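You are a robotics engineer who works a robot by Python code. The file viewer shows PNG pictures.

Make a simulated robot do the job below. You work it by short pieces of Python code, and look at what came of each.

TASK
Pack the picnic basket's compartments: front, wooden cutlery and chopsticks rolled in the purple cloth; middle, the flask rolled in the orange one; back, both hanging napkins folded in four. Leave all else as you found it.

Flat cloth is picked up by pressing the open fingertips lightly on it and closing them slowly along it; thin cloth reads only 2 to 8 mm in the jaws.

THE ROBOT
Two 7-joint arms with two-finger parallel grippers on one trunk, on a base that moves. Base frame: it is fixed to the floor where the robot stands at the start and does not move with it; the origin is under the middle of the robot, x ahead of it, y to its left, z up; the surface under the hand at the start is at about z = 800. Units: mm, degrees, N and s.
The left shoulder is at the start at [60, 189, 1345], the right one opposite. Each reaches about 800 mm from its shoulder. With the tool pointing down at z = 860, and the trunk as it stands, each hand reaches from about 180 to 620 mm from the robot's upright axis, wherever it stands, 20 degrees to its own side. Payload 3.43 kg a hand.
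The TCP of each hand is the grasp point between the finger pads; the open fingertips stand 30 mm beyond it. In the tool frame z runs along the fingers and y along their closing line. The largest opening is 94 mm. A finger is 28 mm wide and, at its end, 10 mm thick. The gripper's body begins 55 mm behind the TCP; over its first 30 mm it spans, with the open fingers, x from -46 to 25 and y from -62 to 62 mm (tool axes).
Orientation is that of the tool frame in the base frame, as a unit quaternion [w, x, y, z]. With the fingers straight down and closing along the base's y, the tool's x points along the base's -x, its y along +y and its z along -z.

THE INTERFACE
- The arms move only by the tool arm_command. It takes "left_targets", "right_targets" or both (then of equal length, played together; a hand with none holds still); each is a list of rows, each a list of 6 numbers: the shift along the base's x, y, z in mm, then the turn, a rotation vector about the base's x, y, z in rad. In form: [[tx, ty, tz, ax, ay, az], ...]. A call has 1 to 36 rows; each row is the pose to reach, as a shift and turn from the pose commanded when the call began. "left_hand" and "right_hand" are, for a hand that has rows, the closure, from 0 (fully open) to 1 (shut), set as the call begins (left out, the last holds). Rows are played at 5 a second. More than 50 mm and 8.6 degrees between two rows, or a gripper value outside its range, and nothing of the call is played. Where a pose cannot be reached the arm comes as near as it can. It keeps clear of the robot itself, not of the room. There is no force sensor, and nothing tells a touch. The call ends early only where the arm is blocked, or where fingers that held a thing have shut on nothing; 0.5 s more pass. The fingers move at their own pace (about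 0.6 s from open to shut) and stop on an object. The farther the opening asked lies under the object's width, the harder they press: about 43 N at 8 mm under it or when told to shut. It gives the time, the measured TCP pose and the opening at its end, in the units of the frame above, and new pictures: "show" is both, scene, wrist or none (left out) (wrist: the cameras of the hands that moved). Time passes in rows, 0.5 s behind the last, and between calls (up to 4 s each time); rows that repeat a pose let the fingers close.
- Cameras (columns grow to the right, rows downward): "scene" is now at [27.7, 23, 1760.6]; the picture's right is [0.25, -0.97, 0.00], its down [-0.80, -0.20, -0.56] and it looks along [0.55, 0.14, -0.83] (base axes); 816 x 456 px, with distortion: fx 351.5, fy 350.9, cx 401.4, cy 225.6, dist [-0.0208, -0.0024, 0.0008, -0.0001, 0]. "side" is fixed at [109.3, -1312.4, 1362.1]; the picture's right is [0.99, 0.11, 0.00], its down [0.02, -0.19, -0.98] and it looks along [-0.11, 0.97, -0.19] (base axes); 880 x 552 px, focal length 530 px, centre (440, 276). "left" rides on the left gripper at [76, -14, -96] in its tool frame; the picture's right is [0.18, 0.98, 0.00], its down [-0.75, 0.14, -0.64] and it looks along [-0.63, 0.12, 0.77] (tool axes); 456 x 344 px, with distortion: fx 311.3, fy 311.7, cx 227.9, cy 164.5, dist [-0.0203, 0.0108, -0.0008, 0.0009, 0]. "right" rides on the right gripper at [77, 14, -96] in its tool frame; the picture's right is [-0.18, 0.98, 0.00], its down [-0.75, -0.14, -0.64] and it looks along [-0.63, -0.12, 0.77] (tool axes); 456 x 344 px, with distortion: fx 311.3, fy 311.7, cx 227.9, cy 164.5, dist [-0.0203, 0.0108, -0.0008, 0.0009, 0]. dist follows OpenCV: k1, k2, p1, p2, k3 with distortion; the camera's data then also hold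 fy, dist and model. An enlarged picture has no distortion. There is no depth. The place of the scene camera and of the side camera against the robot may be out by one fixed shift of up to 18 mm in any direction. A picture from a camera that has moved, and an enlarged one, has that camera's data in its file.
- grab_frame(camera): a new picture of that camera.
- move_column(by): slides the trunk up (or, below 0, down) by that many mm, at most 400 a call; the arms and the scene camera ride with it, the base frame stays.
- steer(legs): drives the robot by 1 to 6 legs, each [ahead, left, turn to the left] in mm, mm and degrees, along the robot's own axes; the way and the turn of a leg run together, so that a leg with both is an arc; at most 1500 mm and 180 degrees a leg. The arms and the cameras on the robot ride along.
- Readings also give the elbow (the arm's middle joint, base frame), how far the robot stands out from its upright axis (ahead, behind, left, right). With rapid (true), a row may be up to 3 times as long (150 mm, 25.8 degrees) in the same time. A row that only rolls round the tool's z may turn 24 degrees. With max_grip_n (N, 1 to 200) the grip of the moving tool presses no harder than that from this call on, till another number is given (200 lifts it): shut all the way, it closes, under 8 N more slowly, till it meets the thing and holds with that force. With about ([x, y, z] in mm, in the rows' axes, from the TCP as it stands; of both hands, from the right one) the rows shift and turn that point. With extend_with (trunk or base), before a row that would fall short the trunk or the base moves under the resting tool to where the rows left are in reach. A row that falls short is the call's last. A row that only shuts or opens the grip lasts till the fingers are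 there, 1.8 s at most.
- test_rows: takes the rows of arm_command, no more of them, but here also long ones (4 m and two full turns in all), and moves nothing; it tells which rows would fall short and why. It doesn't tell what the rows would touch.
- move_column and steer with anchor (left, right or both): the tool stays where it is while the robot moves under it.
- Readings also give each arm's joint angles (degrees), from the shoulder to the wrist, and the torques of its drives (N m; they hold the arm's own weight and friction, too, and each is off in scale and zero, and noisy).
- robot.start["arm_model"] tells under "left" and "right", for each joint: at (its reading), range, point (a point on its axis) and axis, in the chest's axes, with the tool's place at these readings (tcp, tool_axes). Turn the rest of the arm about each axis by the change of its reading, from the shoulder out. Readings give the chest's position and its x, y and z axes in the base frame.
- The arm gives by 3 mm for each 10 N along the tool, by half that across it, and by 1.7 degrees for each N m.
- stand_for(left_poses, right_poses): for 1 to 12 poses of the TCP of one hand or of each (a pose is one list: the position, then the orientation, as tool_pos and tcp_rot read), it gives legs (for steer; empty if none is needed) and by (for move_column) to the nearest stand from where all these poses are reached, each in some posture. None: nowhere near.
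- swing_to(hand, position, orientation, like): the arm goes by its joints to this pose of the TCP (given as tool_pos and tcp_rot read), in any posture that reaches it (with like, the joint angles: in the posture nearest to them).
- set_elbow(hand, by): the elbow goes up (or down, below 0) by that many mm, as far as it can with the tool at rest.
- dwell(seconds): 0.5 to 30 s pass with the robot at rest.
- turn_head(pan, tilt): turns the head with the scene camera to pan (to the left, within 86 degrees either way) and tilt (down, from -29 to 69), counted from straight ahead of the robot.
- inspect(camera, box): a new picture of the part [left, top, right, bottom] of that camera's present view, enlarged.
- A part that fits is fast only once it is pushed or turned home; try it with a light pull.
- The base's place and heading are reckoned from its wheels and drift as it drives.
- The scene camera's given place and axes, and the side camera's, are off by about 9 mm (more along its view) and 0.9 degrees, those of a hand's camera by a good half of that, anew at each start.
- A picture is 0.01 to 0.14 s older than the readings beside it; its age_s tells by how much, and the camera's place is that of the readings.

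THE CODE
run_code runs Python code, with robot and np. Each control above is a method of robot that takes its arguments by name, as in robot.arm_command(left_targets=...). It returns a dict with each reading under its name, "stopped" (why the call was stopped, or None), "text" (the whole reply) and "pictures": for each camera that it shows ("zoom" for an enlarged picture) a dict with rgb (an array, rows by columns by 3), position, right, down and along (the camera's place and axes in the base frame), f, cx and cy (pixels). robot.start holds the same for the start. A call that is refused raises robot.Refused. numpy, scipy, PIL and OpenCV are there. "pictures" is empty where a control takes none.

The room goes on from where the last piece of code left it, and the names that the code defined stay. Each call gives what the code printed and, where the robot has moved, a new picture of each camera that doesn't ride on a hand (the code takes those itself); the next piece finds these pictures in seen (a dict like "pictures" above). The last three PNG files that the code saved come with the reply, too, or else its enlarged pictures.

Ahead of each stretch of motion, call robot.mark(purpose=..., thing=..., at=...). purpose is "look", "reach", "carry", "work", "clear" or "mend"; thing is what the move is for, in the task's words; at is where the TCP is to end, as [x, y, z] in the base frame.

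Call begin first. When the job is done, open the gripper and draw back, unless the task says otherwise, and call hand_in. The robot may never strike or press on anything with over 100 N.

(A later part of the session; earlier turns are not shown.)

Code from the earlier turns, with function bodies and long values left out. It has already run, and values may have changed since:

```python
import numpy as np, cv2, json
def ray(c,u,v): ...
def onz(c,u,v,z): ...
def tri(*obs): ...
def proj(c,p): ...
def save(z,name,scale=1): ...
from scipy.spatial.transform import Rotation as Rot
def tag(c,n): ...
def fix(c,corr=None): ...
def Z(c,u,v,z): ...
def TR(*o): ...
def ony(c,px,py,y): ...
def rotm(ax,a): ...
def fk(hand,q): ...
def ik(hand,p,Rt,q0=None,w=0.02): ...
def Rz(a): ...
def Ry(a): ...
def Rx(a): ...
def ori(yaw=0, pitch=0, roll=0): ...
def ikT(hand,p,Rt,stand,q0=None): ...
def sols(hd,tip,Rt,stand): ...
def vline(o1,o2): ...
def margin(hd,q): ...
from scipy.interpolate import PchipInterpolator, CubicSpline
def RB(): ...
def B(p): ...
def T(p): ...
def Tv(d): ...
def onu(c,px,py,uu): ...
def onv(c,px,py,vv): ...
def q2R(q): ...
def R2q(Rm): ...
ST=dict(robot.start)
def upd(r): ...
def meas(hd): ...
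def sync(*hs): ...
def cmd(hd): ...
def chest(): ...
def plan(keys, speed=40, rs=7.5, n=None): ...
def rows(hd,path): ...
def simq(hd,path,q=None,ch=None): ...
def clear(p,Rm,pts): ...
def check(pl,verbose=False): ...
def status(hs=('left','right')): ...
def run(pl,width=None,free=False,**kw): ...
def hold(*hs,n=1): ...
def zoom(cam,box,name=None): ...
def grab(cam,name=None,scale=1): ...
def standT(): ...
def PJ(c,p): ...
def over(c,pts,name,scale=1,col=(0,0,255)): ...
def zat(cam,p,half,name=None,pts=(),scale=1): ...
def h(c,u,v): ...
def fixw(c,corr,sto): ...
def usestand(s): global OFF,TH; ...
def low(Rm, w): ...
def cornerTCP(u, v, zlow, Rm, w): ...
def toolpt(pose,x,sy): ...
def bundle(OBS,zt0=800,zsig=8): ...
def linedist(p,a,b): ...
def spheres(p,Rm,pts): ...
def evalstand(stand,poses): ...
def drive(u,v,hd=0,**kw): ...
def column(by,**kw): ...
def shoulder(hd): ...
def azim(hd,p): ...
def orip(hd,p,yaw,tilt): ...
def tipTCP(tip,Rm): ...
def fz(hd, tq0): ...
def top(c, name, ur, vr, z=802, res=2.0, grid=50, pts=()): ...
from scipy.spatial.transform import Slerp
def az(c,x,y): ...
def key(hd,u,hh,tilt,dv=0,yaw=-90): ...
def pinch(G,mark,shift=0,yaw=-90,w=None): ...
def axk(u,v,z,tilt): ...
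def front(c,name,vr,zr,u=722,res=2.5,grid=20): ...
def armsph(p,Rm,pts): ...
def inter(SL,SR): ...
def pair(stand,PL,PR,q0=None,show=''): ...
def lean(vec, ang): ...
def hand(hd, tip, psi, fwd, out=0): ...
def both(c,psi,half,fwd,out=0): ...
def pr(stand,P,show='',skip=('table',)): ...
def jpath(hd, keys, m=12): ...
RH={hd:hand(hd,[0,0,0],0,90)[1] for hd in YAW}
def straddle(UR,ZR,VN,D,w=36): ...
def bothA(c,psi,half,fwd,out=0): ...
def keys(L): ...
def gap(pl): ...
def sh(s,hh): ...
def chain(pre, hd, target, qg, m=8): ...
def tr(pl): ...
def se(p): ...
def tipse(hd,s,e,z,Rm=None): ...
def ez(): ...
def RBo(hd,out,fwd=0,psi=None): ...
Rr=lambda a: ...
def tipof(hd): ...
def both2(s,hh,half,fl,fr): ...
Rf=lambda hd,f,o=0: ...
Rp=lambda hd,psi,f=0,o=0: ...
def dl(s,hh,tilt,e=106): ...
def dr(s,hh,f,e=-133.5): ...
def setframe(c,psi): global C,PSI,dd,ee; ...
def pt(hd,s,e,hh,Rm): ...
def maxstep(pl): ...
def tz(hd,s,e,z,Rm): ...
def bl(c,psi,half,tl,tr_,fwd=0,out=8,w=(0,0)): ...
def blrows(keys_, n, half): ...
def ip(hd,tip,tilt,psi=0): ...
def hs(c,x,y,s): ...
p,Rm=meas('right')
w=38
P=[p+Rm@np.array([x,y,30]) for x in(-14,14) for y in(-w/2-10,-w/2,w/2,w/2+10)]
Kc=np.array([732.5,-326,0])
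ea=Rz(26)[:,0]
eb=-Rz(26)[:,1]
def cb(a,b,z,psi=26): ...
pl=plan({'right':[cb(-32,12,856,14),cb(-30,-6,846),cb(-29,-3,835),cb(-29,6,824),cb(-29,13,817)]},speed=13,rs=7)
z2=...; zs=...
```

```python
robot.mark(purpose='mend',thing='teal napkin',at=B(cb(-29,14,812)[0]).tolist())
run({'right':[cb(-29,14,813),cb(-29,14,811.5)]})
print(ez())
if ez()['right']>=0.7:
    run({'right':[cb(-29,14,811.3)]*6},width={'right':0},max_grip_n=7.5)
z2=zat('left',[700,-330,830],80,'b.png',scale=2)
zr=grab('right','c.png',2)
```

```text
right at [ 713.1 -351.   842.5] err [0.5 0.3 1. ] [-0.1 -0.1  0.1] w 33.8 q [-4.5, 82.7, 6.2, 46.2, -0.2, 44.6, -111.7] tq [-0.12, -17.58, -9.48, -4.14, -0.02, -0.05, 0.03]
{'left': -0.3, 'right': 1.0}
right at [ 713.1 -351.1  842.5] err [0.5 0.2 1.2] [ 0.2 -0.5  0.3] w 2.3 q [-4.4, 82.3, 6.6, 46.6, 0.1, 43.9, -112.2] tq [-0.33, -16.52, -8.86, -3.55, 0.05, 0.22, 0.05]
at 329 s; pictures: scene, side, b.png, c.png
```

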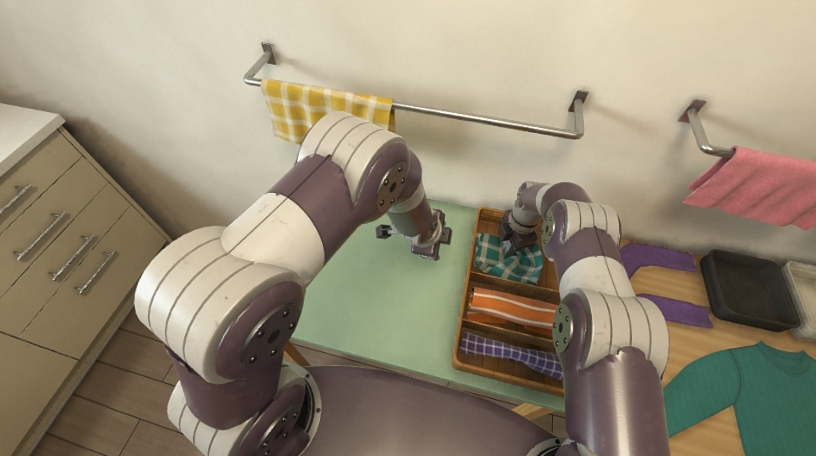

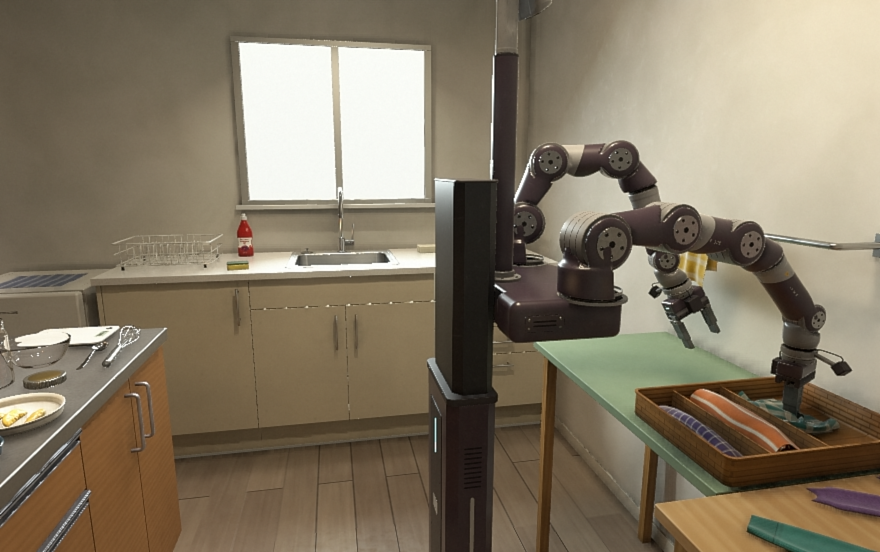

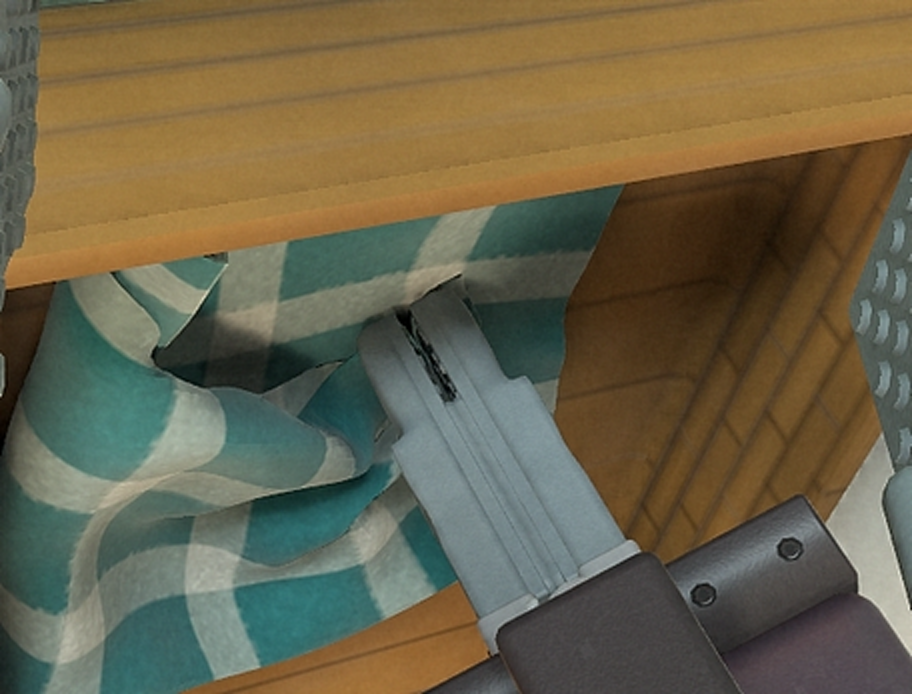

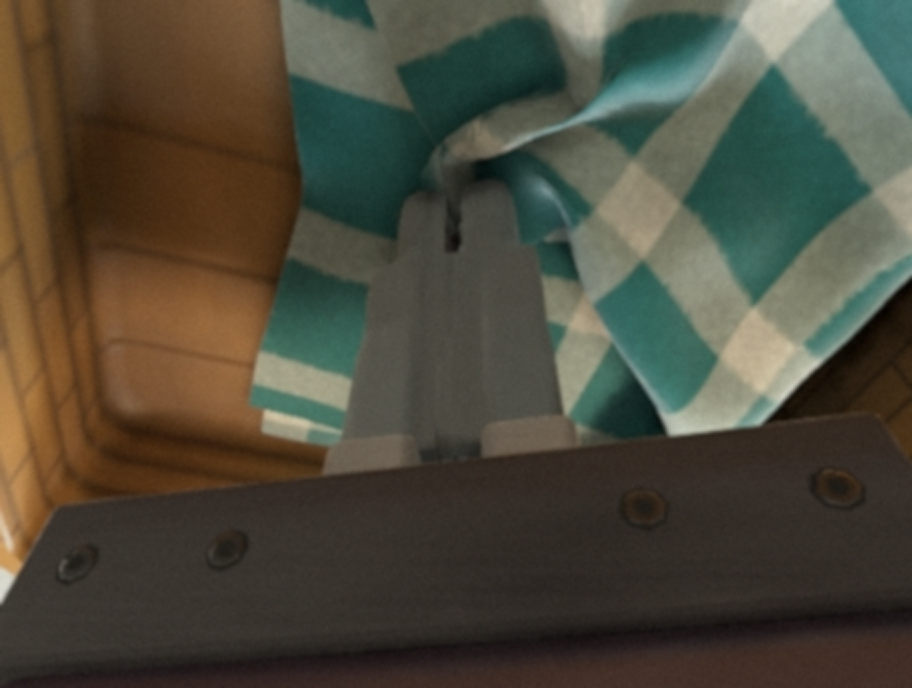

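```python
pl=plan({'right':[hand('right',[712,-348,824],24,0,0),hand('right',[708,-330,838],16,0,0),hand('right',[706,-305,838],6,0,0),hand('right',[707,-293,826],0,0,0)]},speed=13,rs=6)
check(pl);print(maxstep(pl));gap({'left':[cmd('left')]*len(pl['right']),'right':pl['right']})
if tr(pl).startswith('every'):
    robot.mark(purpose='mend',thing='teal napkin',at=B(pl['right'][-1][0]).tolist())
    run(pl,width={'right':0},max_grip_n=22)
    z2=zat('left',[700,-330,830],80,'b.png',scale=2)
    zs=zat('scene',[690,-330,820],50,'a.png',scale=1.4)
    zr=grab('right','c.png',2)
```

```text
right 8 rows; err 0.0 end q [-10.8  81.2   6.1  46.9  -0.1  45.7 -79.4] max dq [1.3 2.2 0.6 1.8 0.2 1.2 6. ] {'basket': 34}
every row is in reach
(np.float64(4.629045819769267), np.float64(12.823376668103943))
gap [149 143 133 124 113 105 101 100]
right at [ 707.2 -292.7  856.3] err [0.2 0.3 0.3] [-0.1 -0.3  0.1] w 2.3 q [-10.8, 80.1, 6.9, 47.8, -0.2, 44.8, -79.4] tq [-0.35, -18.25, -10.39, -4.73, -0.05, 0.11, 0.07]
at 331 s; pictures: scene, side, b.png, a.png, c.png
```

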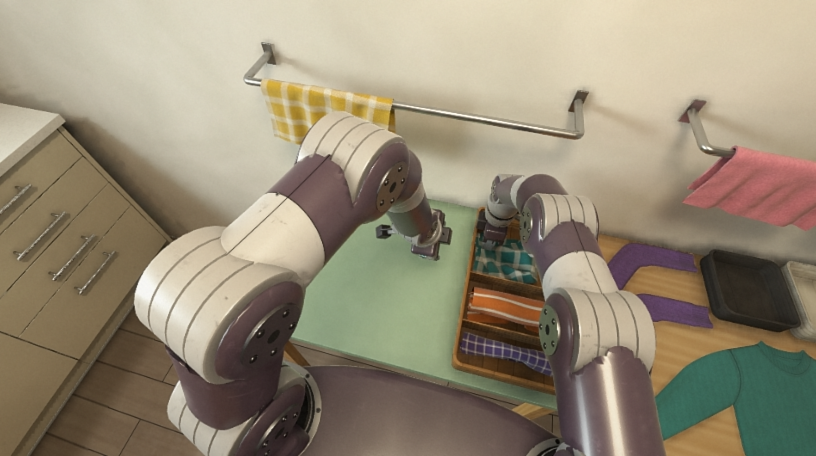

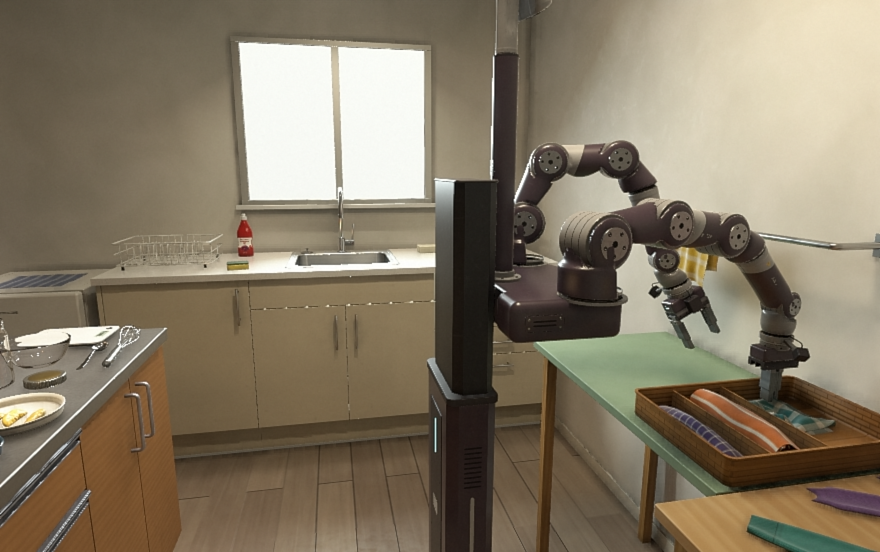

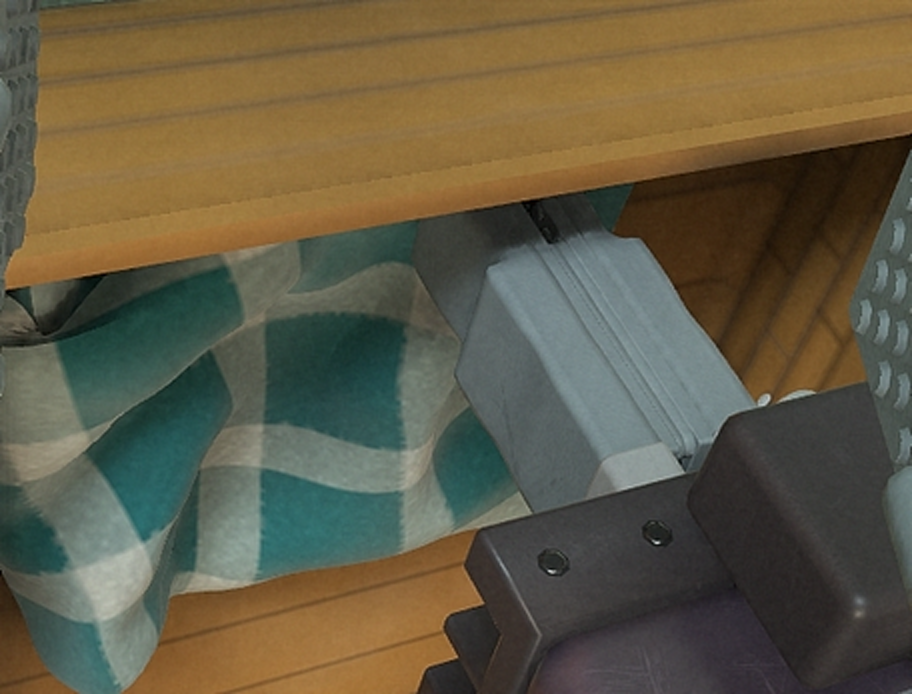

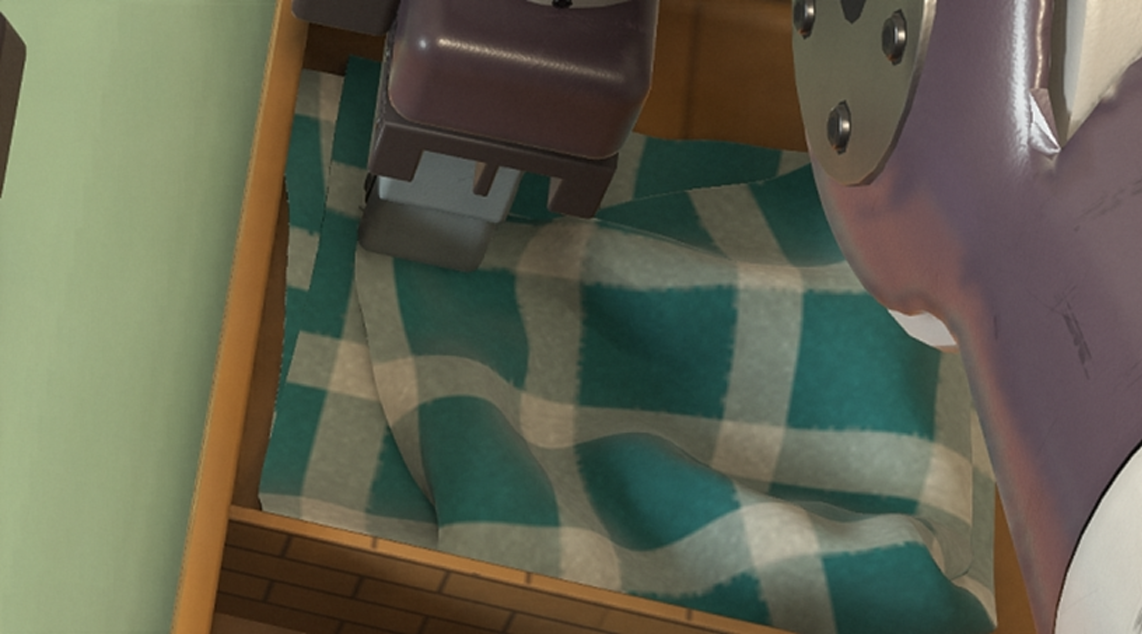

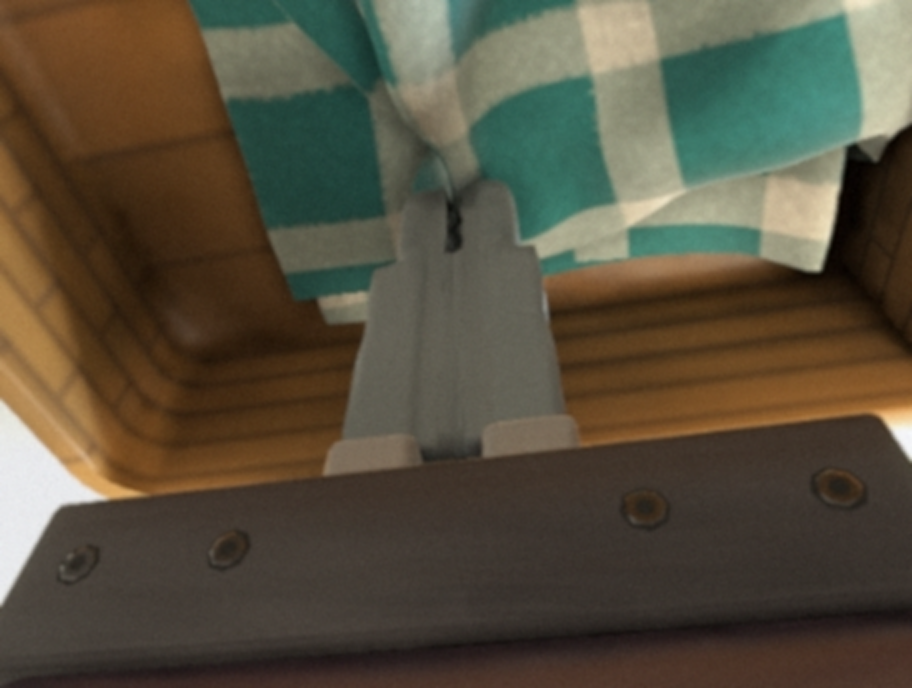

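```python
robot.mark(purpose='mend',thing='teal napkin',at=B([714,-289,843]).tolist())
run({'right':[hand('right',[713,-290,820],0,0,0),hand('right',[715,-289,813],0,0,0)]})
robot.mark(purpose='clear',thing='teal napkin',at=B([690,-290,920]).tolist())
run({'right':[hand('right',t,0,0,0) for t in ([720,-289,812.8],[725,-289,813],[726,-289,817],[724,-290,832],[712,-292,862],[692,-294,890])]},width={'right':34})
z2=zat('left',[700,-330,830],80,'b.png',scale=2)
zs=zat('scene',[690,-330,820],50,'a.png',scale=1.4)
zr=grab('right','c.png',2)
```

```text
right at [ 715.5 -288.8  843.2] err [0.5 0.2 0.2] [-0.1 -0.1  0.3] w 2.3 q [-11.0, 86.1, 4.0, 41.6, -0.2, 48.0, -79.3] tq [-0.51, -19.07, -10.24, -4.27, 0.0, -0.01, 0.05]
right at [ 692.4 -294.   920.4] err [ 0.4 -0.   0.4] [-0.  -0.2  0.3] w 34.2 q [-11.0, 65.2, 11.0, 60.3, -0.2, 43.2, -79.3] tq [-0.18, -17.31, -10.49, -4.91, 0.0, 0.12, 0.01]
at 333 s; pictures: scene, side, b.png, a.png, c.png
```

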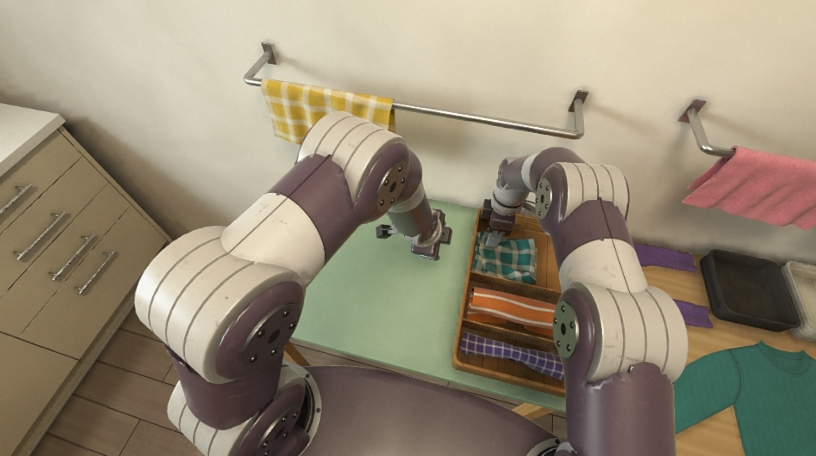

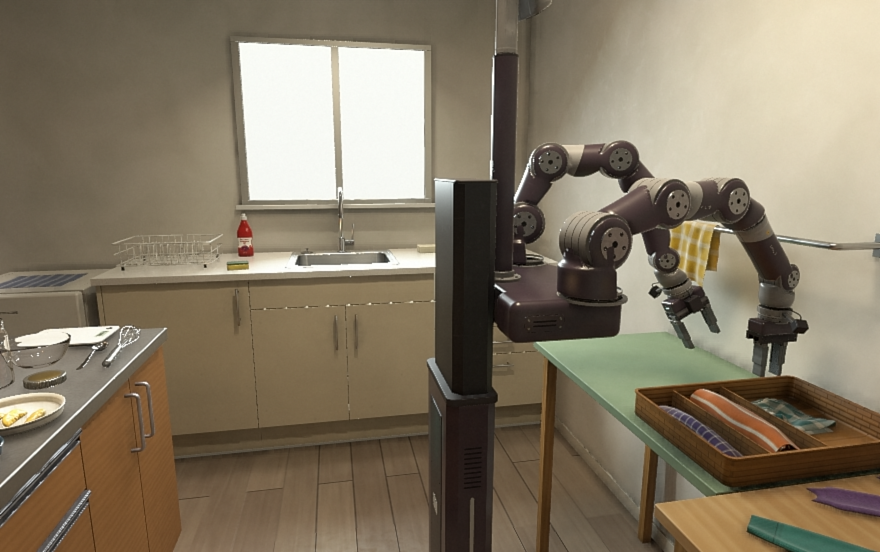

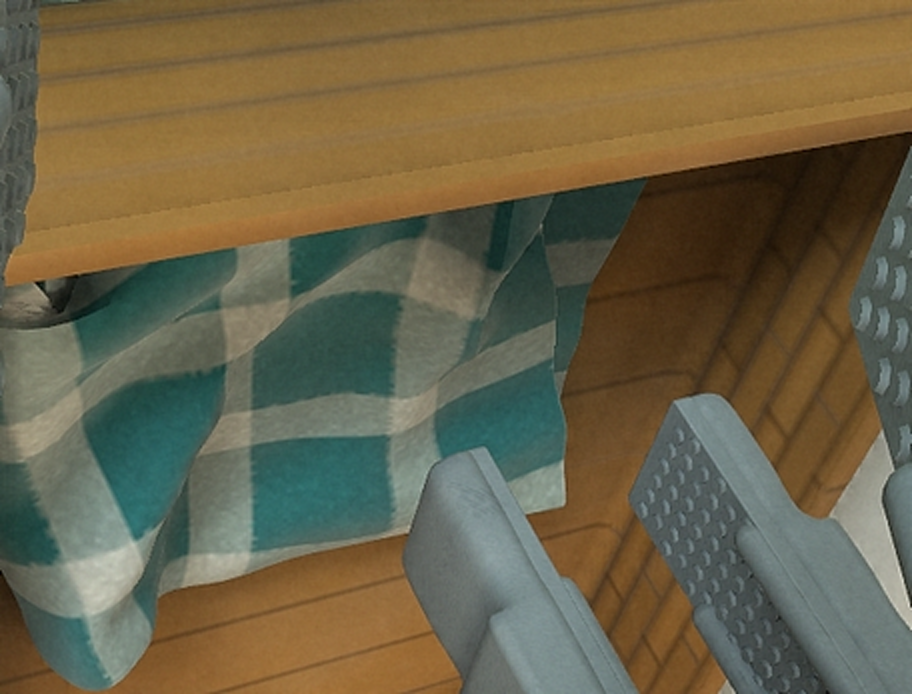

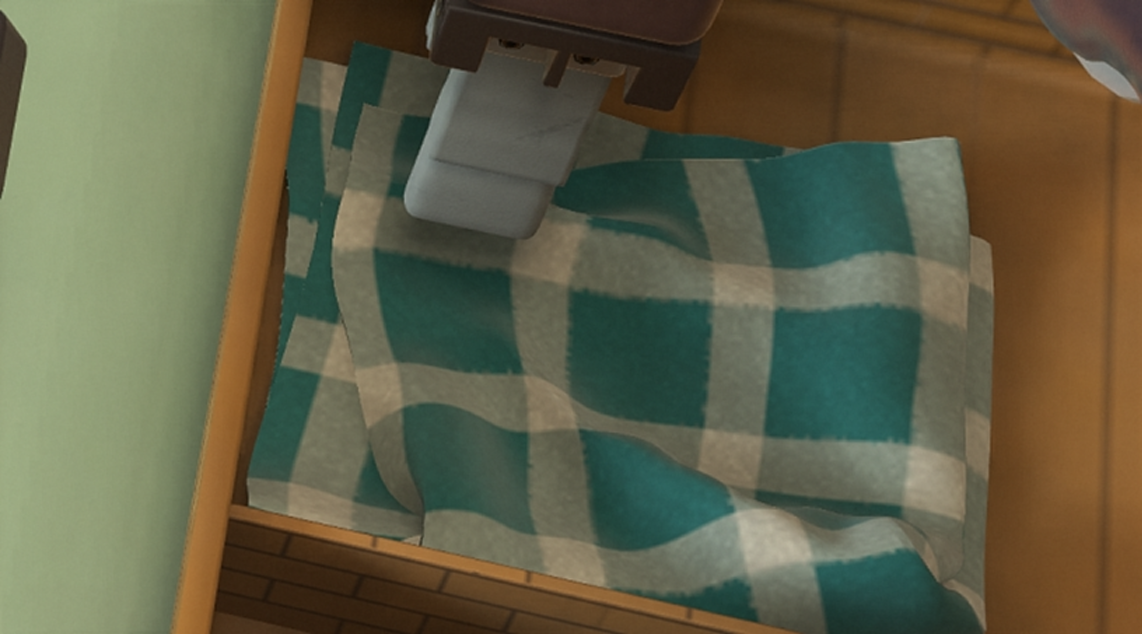

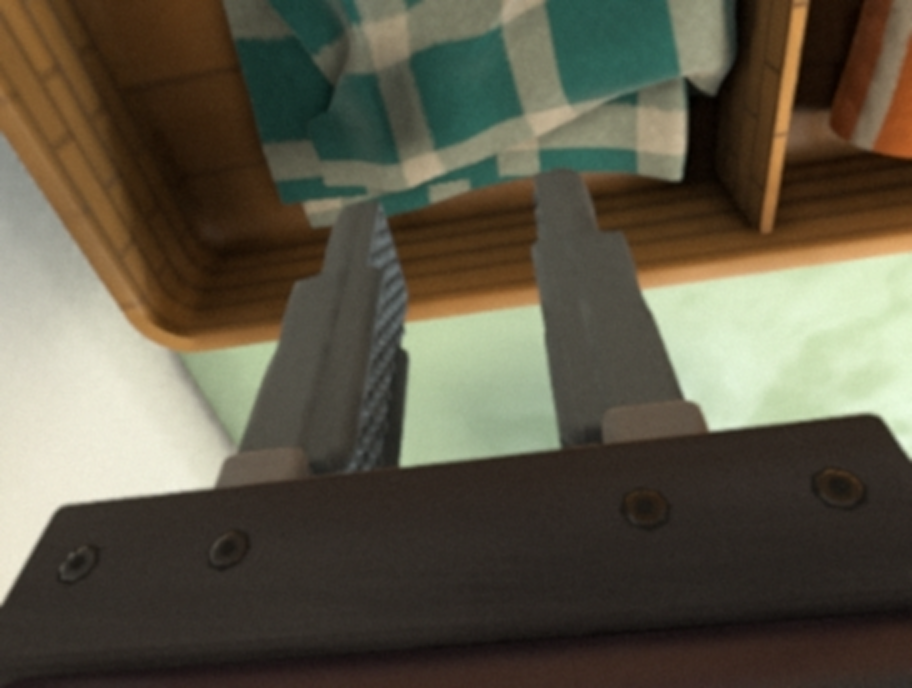

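```python
for n in ['UR','ZR','VN','D','TH','OFF']: print(n,globals().get(n))
print(standT(),T(chest()[0]));print({k:v for k,v in ST.items() if 'joint' not in k and k!='text' and k!='pictures'})
print([ (j['range']) for j in robot.start['arm_model']['left']['joints']] if 'joints' in robot.start['arm_model']['left'] else robot.start['arm_model']['left'].keys())
c=grab('scene','a.png',2)
print('cab',Z(c,128/2,240/2,900),Z(c,340/2,480/2,0),Z(c,0,880/2,0),Z(c,0,320/2,900))
```

```text
UR {'left': 738, 'right': 735}
ZR {'left': 1195.5, 'right': 1203.8}
VN {'left': -91.5, 'right': -334}
D {'left': 4.5, 'right': -5.5}
TH 0.3188345586451442
OFF [-1.3 -0.3  0. ]
(array([ 119.2, -201.6]), np.float64(-0.16787457328309685)) [ 123.5 -201.2 1227.9]
{'stopped': None, 'clock': 333.2, 'left_tool_pos': [620.6, 35.4, 955.8], 'left_tcp_rot': [0.199, 0.569, 0.785, 0.138], 'left_width': 69.9, 'left_elbow': [396.1, 39.9, 1379.9], 'right_tool_pos': [748.4, -62.5, 920.4], 'right_tcp_rot': [-0.001, 0.812, -0.584, 0.001], 'right_width': 34.2, 'right_elbow': [560.0, -166.1, 1299.0], 'trunk travel left (down, up)': [-800.0, 190.0], 'robot x, y, heading': [175.1, -154.4, 18.1], 'stands out': [620.0, 250.0, 270.0, 260.0], 'chest position': [179.1, -152.7, 1227.9], 'chest axes': [[0.9508, 0.3098, -0.0026], [-0.3098, 0.9508, 0.0001], [0.0025, 0.0007, 1.0]], 'head pan, tilt': [14.3, 55.7], 'arm_model': {'left': {'at': [19.83, 13.49, -6.73, 118.9, 0.26, 54.72, -19.84], 'range': [[-129.0, 129.0], [-18.0, 155.0], [-26.0, 95.0], [2.0, 147.0], [-164.0, 164.0], [-115.0, 55.0], [-172.0, 172.0]], 'point': [[58.8, 188.1, -99.4], [58.7, 188.0, 0.6], [93.4, 200.5, 155.0], [143.3, 218.4, 308.6], [228.4, 249.2, 286.4], [369.1, 299.9, 179.4], [368.9, 299.6, 109.4]], 'axis': [[-0.0009, -0.0006, 1.0], [-0.3392, 0.9407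, 0.0002], [-0.3392, 0.9407, 0.0002], [-0.3392, 0.9407, 0.0002], [-0.7649, -0.276, 0.582], [-0.3417, 0.9398, -0.0035], [0.0039, 0.0052, 1.0]], 'slides': [False, False, False, False, False, False, False], 'tcp': [368.3, 298.9, -25.6], 'tool_axes': [[-1.0, -0.0024, 0.0039], [-0.0024, 1.0, -0.0052], [-0.0039, -0.0052, -1.0]]}, 'right': {'at': [-25.14, 5.19, 5.31, 116.97, 0.08, 52.09, 24.85], 'range': [[-129.0, 129.0], [-18.0, 155.0], [-26.0, 95.0], [2.0, 147.0], [-164.0, 164.0], [-115.0, 55.0], [-172.0, 172.0]], 'point': [[58.8, -189.6, -99.7], [58.7, -189.6, 0.3], [71.6, -183.6, 158.5], [128.5, -156.9, 308.3], [209.8, -118.8, 283.3], [342.1, -56.7, 171.6], [342.6, -56.3, 101.6]], 'axis': [[0.0009, 0.0006, -1.0], [-0.4249, 0.9053, 0.0001], [-0.4249, 0.9053, 0.0001], [-0.4249, 0.9053, 0.0001], [0.7191, 0.3376, -0.6075], [-0.424, 0.9056, 0.0013], [0.0075, 0.0049, -1.0]], 'slides': [False, False, False, False, False, False, False], 'tcp': [343.6, -55.7, -33.4], 'tool_axes': [[-1.0, -0.0041, -0.0075], [-0.0042, 1.0, 0.0049], [0.0075, 0.0049, -1.0]]}}, 'right hand out of reach, approached as far as the arm can': 'row 1', 'left hand out of reach, approached as far as the arm can': "row 2 (row 2: the arm would meet the robot's body; short by 3.0 mm and 0.0 degrees)"}
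dict_keys(['at', 'range', 'point', 'axis', 'slides', 'tcp', 'tool_axes'])
cab [ 790.9 1104.9  900. ] [ 855.3 1293.2    0. ] [-169.2 1396.5    0. ] [ 590.2 1154.9  900. ]
at 333 s; pictures: a.png
```

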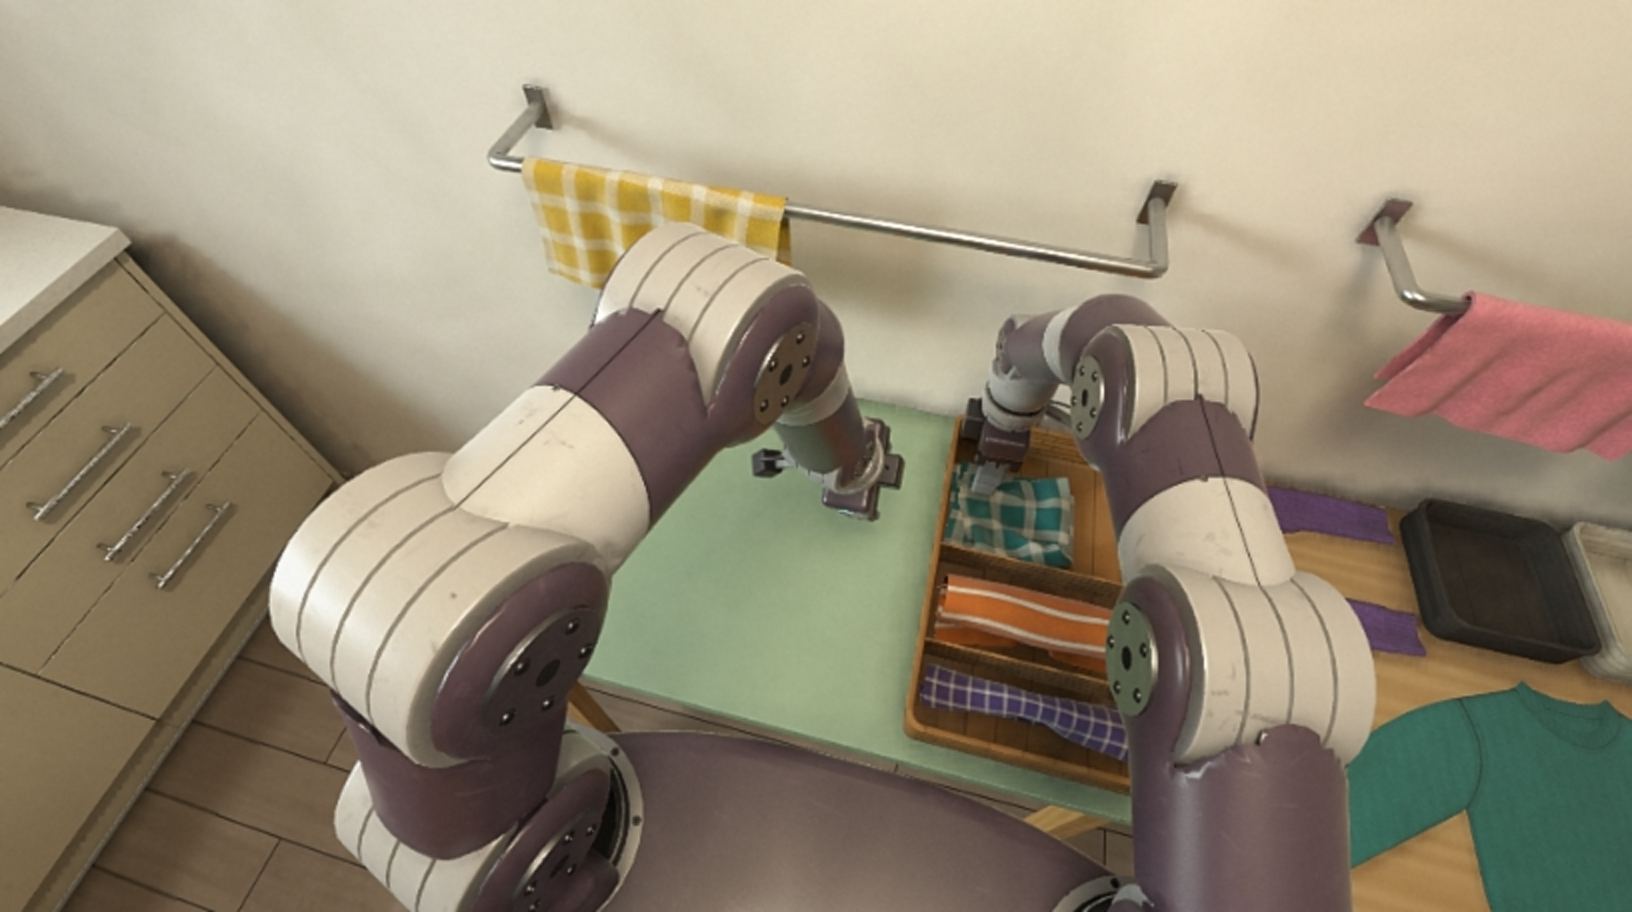

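```python
def best(hd,p,Rm,stand,guesses):
    o=[]
    for g in guesses:
        q,e=ikT(hd,p,Rm,stand,g)
        if e<1.5 and not any(np.abs(q-x).max()<12 for x in o): o.append(q)
    return o
G=[[j1,30,30,110,j5,j6,j7] for j1 in(-30,30) for j5 in(-70,0,70) for j6 in(-70,30) for j7 in(-150,-90,-20,60)]
for stand in ([123.5,-201.2,1228],[110,-60,1228],[95,30,1228],[123.5,120,1228]):
    print(stand)
    for hd,v in(('left',241),('right',-13)):
        for u in(625,710):
            print('  ',hd,u,[q.round(0).astype(int).tolist() for q in best(hd,[u,v,1196],RH[hd],np.array(stand),G)])
```

```text
[123.5, -201.2, 1228]
   left 625 [[47, 30, 21, 109, -49, -77, -75], [47, 18, 43, 94, -50, -73, -71]]
   left 710 [[38, 38, 17, 95, -42, -67, -71], [38, 30, 34, 84, -43, -65, -68], [38, 11, 77, 45, 131, 55, 123], [38, 23, 48, 73, -44, -62, -66]]
   right 625 [[-58, 42, 17, 85, 63, -72, -121]]
   right 710 [[-49, 53, 11, 73, 59, -63, -126], [-49, 36, 65, 17, -112, 55, 35]]
[110, -60, 1228]
   left 625 [[24, 20, 28, 122, -24, -81, -86], [24, 11, 42, 113, -25, -78, -84], [24, 3, 55, 105, -25, -74, -83]]
   left 710 [[19, 29, 24, 106, -20, -70, -83], [19, 21, 39, 95, -20, -67, -82], [19, 0, 76, 66, 157, 55, 104]]
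   right 625 [[-43, 26, 28, 106, 45, -75, -104], [-43, 33, 16, 113, 45, -77, -103], [-43, 19, 40, 97, 46, -73, -107]]
   right 710 [[-35, 36, 21, 93, 39, -66, -108], [-35, 13, 71, 51, -135, 55, 60], [-35, 29, 35, 83, 40, -64, -110]]
[95, 30, 1228]
   left 625 [[5, 18, 31, 122, -5, -81, -89], [5, 6, 49, 110, -5, -76, -89]]
   left 710 [[4, 28, 25, 106, -4, -69, -89], [4, 20, 39, 96, -4, -66, -88]]
   right 625 [[-29, 20, 32, 113, 30, -77, -97], [-29, 12, 46, 104, 30, -74, -99]]
   right 710 [[-23, 31, 24, 99, 25, -67, -100], [-23, 8, 69, 64, -152, 55, 73], [-23, 24, 38, 90, 25, -64, -102]]
[123.5, 120, 1228]
   left 625 [[-16, 14, 36, 124, 16, -83, -92], [-16, 0, 54, 112, 16, -77, -94]]
   left 710 [[-12, 24, 28, 109, 12, -72, -94], [-12, 16, 43, 99, 13, -69, -95], [-12, -14, 95, 57, -164, 49, 79]]
   right 625 [[-13, 14, 35, 125, 13, -84, -92], [-13, 0, 55, 112, 14, -77, -93]]
   right 710 [[-10, 24, 28, 110, 10, -72, -93], [-10, 15, 44, 100, 11, -69, -94]]
at 333 s; pictures: none, as the robot has not moved
```

```python
PRE={'left':(np.array([625,241,1192.]),RH['left']),'right':(np.array([622,-13,1200.]),RH['right'])}
K={'left':[ip('left',[605,-90,962],34,0),ip('left',[600,10,1015],44,0),ip('left',[600,90,1070],55,5)],
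   'right':[ip('right',[660,-270,935],15,3),ip('right',[630,-225,995],36,10),ip('right',[615,-175,1050],52,15)]}
pl=plan(K,speed=38,rs=7.5,n=9)
print(len(pl['left']))
pl={'left':chain(pl['left'],'left',PRE['left'],[47,25,30,103,-49,-75,-73],m=9),'right':chain(pl['right'],'right',PRE['right'],[-58,38,24,80,63,-71,-122],m=9)}
check(pl,True);gap(pl);print(maxstep(pl))
```

```text
9
left 18 rows; err 0.0 end q [ 47.2  10.8  56.2  84.8 -50.6 -71.3 -68.6] max dq [4.7 5.2 2.1 5.1 5.8 4.7 5.3] {}
    [ 597.8 -141.7  963.7] [-17.1  18.9  55.5  86.8   1.9 -10.7 -74.6] 0.0
    [ 591.6 -108.3  977.4] [-13.   13.7  57.7  91.8   1.3 -15.5 -78.1] 0.0
    [587.1 -75.8 992.1] [ -8.7   9.1  59.2  96.2   0.9 -19.6 -82. ] 0.0
    [ 583.5  -44.3 1007.5] [ -4.6   4.9  60.3 100.    2.  -23.4 -87.3] 0.0
    [ 580.7  -13.2 1024. ] [ -0.1   1.1  61.  103.1   1.3 -26.9 -91.1] 0.0
    [ 578.7   17.5 1041.8] [  4.6  -2.4  61.5 105.7   0.3 -30.2 -94.1] 0.0
    [ 577.2   48.  1061.5] [  8.9  -5.6  62.  107.8   0.7 -33.8 -96.8] 0.0
    [ 576.4   72.1 1078.4] [ 12.4  -7.9  62.1 109.    0.3 -36.5 -98.3] 0.0
    [ 576.1   84.1 1087.2] [ 14.1  -9.   62.1 109.5  -0.  -37.7 -98.9] 0.0
    [ 592.9  103.  1102.3] [ 17.8  -7.7  61.9 106.6  -5.6 -40.5 -95.9] 0.0
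    [ 607.2  121.9 1117. ] [ 21.5  -6.   61.5 103.7 -11.4 -43.6 -92.7] 0.0
    [ 618.8  140.5 1131. ] [ 25.2  -4.1  61.  100.9 -17.2 -47.  -89.3] 0.0
    [ 627.6  158.7 1144.1] [ 28.8  -2.   60.4  98.1 -23.  -50.6 -85.8] 0.0
    [ 633.3  176.5 1156.2] [ 32.5   0.4  59.7  95.4 -28.8 -54.4 -82.3] 0.0
    [ 636.   193.7 1167.2] [ 36.2   2.8  58.9  92.7 -34.4 -58.4 -78.8] 0.0
    [ 635.6  210.2 1176.8] [ 39.9   5.4  58.   90.  -39.9 -62.5 -75.4] 0.0
    [ 631.9  226.  1185.1] [ 43.6   8.1  57.2  87.4 -45.3 -66.9 -72. ] 0.0
    [ 625.  241. 1192.] [ 47.2  10.8  56.2  84.8 -50.6 -71.3 -68.6] 0.0
right 18 rows; err 0.0 end q [ -58.3   35.2   30.8   75.7   63.9  -71.  -123.9] max dq [ 3.5 10.9 11.7 11.2  9.6 13.   9.3] {'rail': 39}
    [ 681.2 -289.   931.3] [-11.7  58.8  14.4  67.3   0.1  35.7 -79.3] 0.0
    [ 662.9 -279.1  951.4] [-13.3  48.5  19.6  78.6   0.2  22.7 -79.3] 0.0
    [ 647.3 -267.9  970.5] [-15.   40.3  23.8  87.4   0.4  11.2 -79.4] 0.0
    [ 633.3 -255.5  988.4] [-16.8  29.4  35.4  88.8   8.    2.1 -87.4] 0.0
    [ 621.  -241.8 1006.1] [-18.8  23.7  38.3  94.9  -1.6  -8.1 -78.1] 0.0
    [ 610.8 -226.6 1024.7] [-21.1  18.8  41.1  99.4  -0.4 -17.2 -79.3] 0.0
    [ 602.1 -209.1 1044.2] [-23.4  14.9  43.3 102.7  -0.8 -25.3 -78.4] 0.0
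    [ 596.3 -193.7 1060.3] [-25.6  12.3  44.9 104.6  -0.3 -31.3 -78.5] 0.0
    [ 593.8 -185.5 1068.5] [-26.7  11.3  45.5 105.3   0.1 -34.1 -78.6] 0.0
    [ 614.  -159.4 1087.5] [-30.2  13.4  44.7 101.5   7.2 -37.9 -83.6] 0.0
    [ 630.  -134.5 1106.8] [-33.7  15.7  43.5  97.9  14.4 -41.7 -88.7] 0.0
    [ 641.8 -111.3 1125.7] [-37.2  18.3  42.   94.5  21.5 -45.7 -93.8] 0.0
    [ 649.2  -90.  1143.7] [-40.8  20.9  40.4  91.2  28.7 -49.8 -98.8] 0.0
    [ 652.2  -70.7 1160. ] [ -44.3   23.7   38.7   88.    35.8  -54.  -103.9] 0.0
    [ 650.9  -53.4 1174.3] [ -47.8   26.5   36.8   84.8   42.9  -58.2 -108.9] 0.0
    [ 645.4  -38.1 1185.9] [ -51.3   29.4   34.9   81.8   49.9  -62.4 -113.9] 0.0
    [ 635.7  -24.7 1194.5] [ -54.8   32.2   32.9   78.7   56.9  -66.7 -118.9] 0.0
    [ 622.  -13. 1200.] [ -58.3   35.2   30.8   75.7   63.9  -71.  -123.9] 0.0
every row is in reach
gap [108 122 131 142 154 167 178 187 190 183 177 172 167 163 151 134 115  96]
(np.float64(7.2132146025602255), np.float64(38.09269992127406))
at 333 s; pictures: scene, side
```

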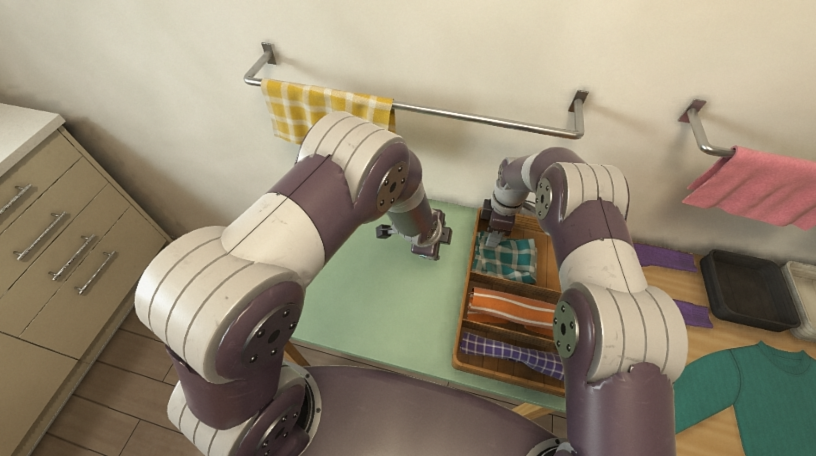

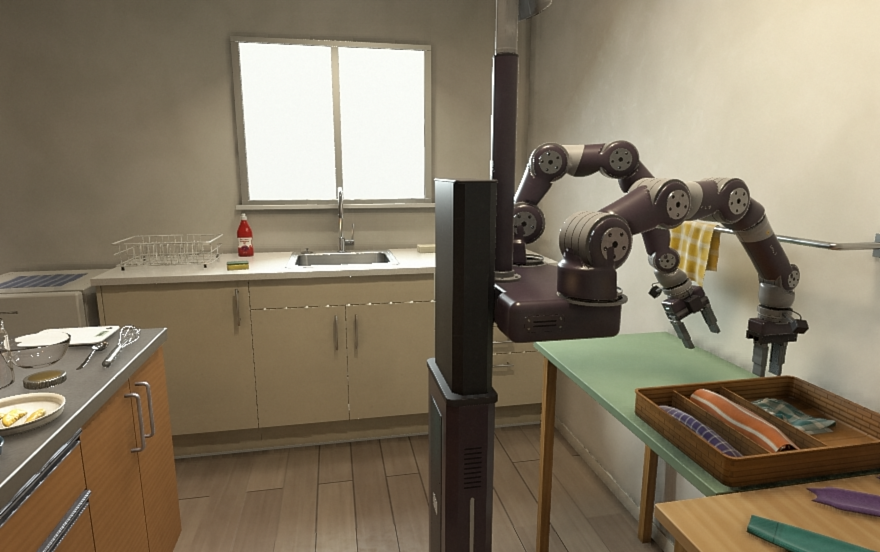

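```python
def way(hd,KS,Rend,n):
    # KS rows: [t,u,v,z,tilt,psi,w]
    A=np.array(KS,float);F=PchipInterpolator(A[:,0],A[:,1:]);w=np.ones(n);w[0]=.6;w[-1]=.4;w[-2]=.8;s=np.minimum(np.cumsum(w)/w.sum(),1);o=[]
    for x in F(s):
        Ri=ip(hd,x[:3],x[3],x[4])[1];Rm=Slerp([0,1],Rot.from_matrix([Ri,Rend]))(float(np.clip(x[5],0,1))).as_matrix();o.append((tipTCP(x[:3],Rm),Rm))
    return o
tl=tipof('left');trr=tipof('right')
pl={'left':way('left',[[0,*tl,28,0,0],[.3,603,-10,1005,42,0,0],[.62,612,135,1105,58,5,.2],[1,655,241,1192,70,10,1]],RH['left'],17),
    'right':way('right',[[0,*trr,0,0,0],[.22,645,-255,965,24,4,0],[.45,618,-190,1045,48,10,0],[.72,622,-95,1140,64,16,.35],[1,652,-13,1200,75,22,1]],RH['right'],17)}
check(pl,True);gap(pl);ms=maxstep(pl);print(ms)
```

```text
left 17 rows; err 0.0 end q [ 47.2  10.6  56.6  84.5 -50.6 -71.2 -68.5] max dq [4.7 5.2 2.1 5.  7.3 4.9 5.6] {}
    [ 598.1 -140.   964.6] [-16.8  18.6  55.9  86.8   0.  -11.1 -73.1] 0.0
    [ 592.8 -107.   978.6] [-12.7  13.4  58.   91.7   0.  -15.8 -77.1] 0.0
    [588.4 -75.  993.4] [ -8.4   8.8  59.6  96.    0.  -20.  -81.3] 0.0
    [ 585.1  -44.1 1008.9] [ -4.2   4.6  60.6  99.6  -0.  -23.5 -85.6] 0.0
    [ 583.1  -14.3 1025. ] [  0.1   1.   61.2 102.5  -0.  -26.4 -89.8] 0.0
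    [ 582.2   15.1 1042.2] [  4.3  -2.3  61.6 104.9  -0.2 -29.4 -93.6] 0.0
    [ 581.9   44.6 1060.9] [  8.8  -5.2  62.2 106.6  -1.2 -33.3 -96.2] 0.0
    [ 582.5   73.2 1079.9] [ 13.5  -7.6  62.8 107.6  -3.4 -37.3 -97.2] 0.0
    [ 583.7  100.  1098.4] [ 18.2  -9.1  63.1 107.8  -6.7 -41.1 -97.1] 0.0
    [ 585.5  124.1 1115.1] [ 22.7  -9.7  63.2 107.3 -10.8 -44.3 -96. ] 0.0
    [ 588.1  145.5 1130. ] [ 27.   -9.5  63.1 106.1 -15.6 -47.5 -94. ] 0.0
    [ 592.3  166.3 1143.8] [ 31.6  -8.   62.8 103.9 -21.8 -51.4 -90.7] 0.0
    [ 598.1  186.3 1156.8] [ 36.1  -5.3  62.1 100.8 -28.9 -55.8 -86.4] 0.0
    [ 605.2  205.2 1168.9] [ 40.4  -1.4  61.   96.6 -36.2 -60.5 -81.3] 0.0
    [ 613.6  222.6 1180. ] [ 44.    3.6  59.3  91.6 -43.2 -65.4 -75.6] 0.0
    [ 621.   235.2 1188.2] [ 46.3   8.2  57.6  87.  -48.3 -69.3 -70.9] 0.0
    [ 625.  241. 1192.] [ 47.2  10.6  56.6  84.5 -50.6 -71.2 -68.5] 0.0
right 17 rows; err 0.0 end q [ -58.3   40.    20.6   83.1   63.3  -71.8 -122. ] max dq [ 5.1 10.4  5.2 11.3  8.5 13.1  7.8] {'rail': 40}
    [ 680.2 -289.3  932.8] [-11.8  58.   14.8  68.2  -0.1  34.8 -79. ] 0.0
    [ 661.8 -279.9  953.8] [-13.2  47.6  20.   79.5  -0.1  21.7 -78.5] 0.0
    [ 645.4 -269.   974.5] [-15.   39.1  24.1  88.5  -0.3  10.1 -77.8] 0.0
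    [ 631.7 -256.9  994.9] [-16.8  33.7  24.6  97.6   3.1  -0.8 -80.7] 0.0
    [ 618.7 -242.7 1015.1] [-19.   27.8  27.6 103.7   0.3 -11.2 -77.3] 0.0
    [ 607.  -226.3 1034.9] [-21.4  23.1  30.3 108.6   0.1 -21.  -76.5] 0.0
    [ 599.3 -208.6 1054.8] [-23.8  19.7  32.1 111.6   0.1 -28.8 -75.7] 0.0
    [ 597.2 -189.9 1075.2] [-26.2  17.4  32.8 112.9   0.7 -33.7 -75.5] 0.0
    [ 596.  -168.6 1096.5] [-29.9  15.9  33.4 113.4   5.2 -39.3 -77.8] 0.0
    [ 595.3 -145.4 1117.5] [-34.6  15.4  33.6 113.1  12.5 -45.  -81.7] 0.0
    [ 595.1 -122.1 1136.7] [-39.8  16.2  33.2 111.6  20.9 -50.1 -86.3] 0.0
    [ 595.5 -100.3 1152.6] [-44.4  18.   32.2 109.2  28.8 -54.5 -91.1] 0.0
    [ 598.3  -79.2 1166.4] [-48.7  21.   30.7 105.6  37.  -58.4 -96.7] 0.0
    [ 603.6  -58.2 1178.9] [ -52.4   25.4   28.4  100.4   45.5  -62.4 -103.5] 0.0
    [ 611.1  -37.4 1189.7] [ -55.5   31.1   25.3   93.6   53.9  -66.5 -111.4] 0.0
    [ 618.2  -21.1 1196.9] [ -57.5   36.8   22.3   86.9   60.3  -70.  -118.3] 0.0
    [ 622.  -13. 1200.] [ -58.3   40.    20.6   83.1   63.3  -71.8 -122. ] 0.0
every row is in reach
gap [109 123 132 143 153 164 175 185 190 190 186 172 153 133 114 101  96]
(np.float64(7.322524581210212), np.float64(36.31337659153599))
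at 333 s; pictures: scene, side
```

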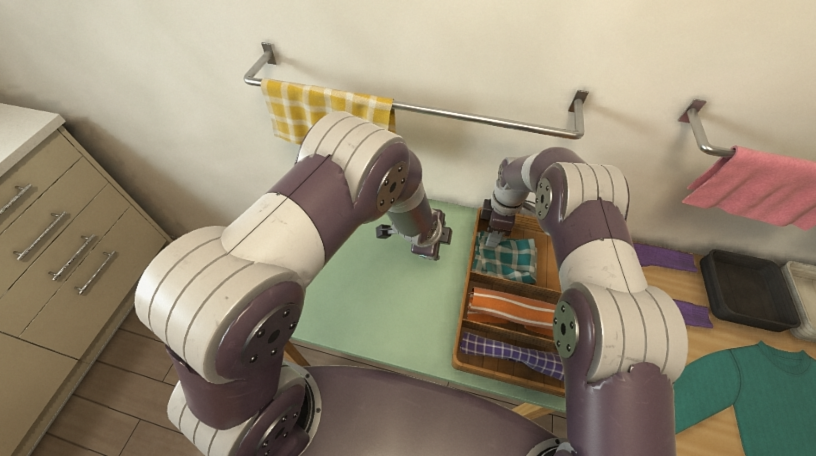

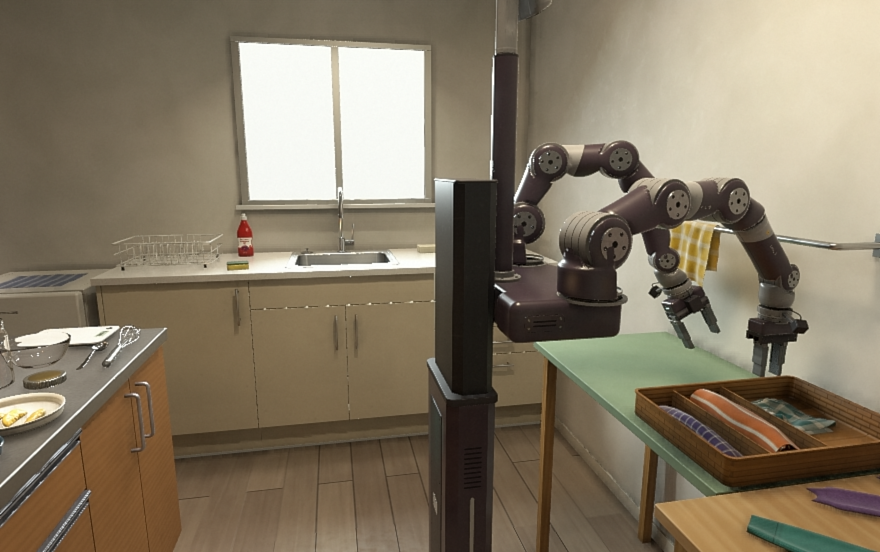

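```python
if tr(pl).startswith('every'):
    robot.mark(purpose='reach',thing='yellow napkin',at=B(pl['right'][-1][0]).tolist())
    run(pl,width={'left':36,'right':36},max_grip_n=25)
    L1=grab('left','a.png',2);R1=grab('right','b.png',2);S1=zat('scene',[730,115,1150],130,'c.png',scale=1.5)
```

```text
left at [ 624.3  240.5 1191.5] err [-0.7 -0.5 -0.5] [ 0.1 -0.2  0.1] w 36.1 q [46.9, 13.2, 52.6, 88.2, -49.5, -72.8, -70.7] tq [-0.33, -9.47, -7.27, -3.56, 0.32, -0.91, -0.1]
right at [ 622.   -12.5 1200.4] err [0.  0.5 0.4] [-0.3 -0.   0.2] w 37.2 q [-58.0, 36.2, 28.7, 78.1, 63.1, -71.2, -122.7] tq [0.08, -15.07, -10.21, -4.59, -0.61, -0.99, -0.03]
at 338 s; pictures: scene, side, a.png, b.png, c.png
```

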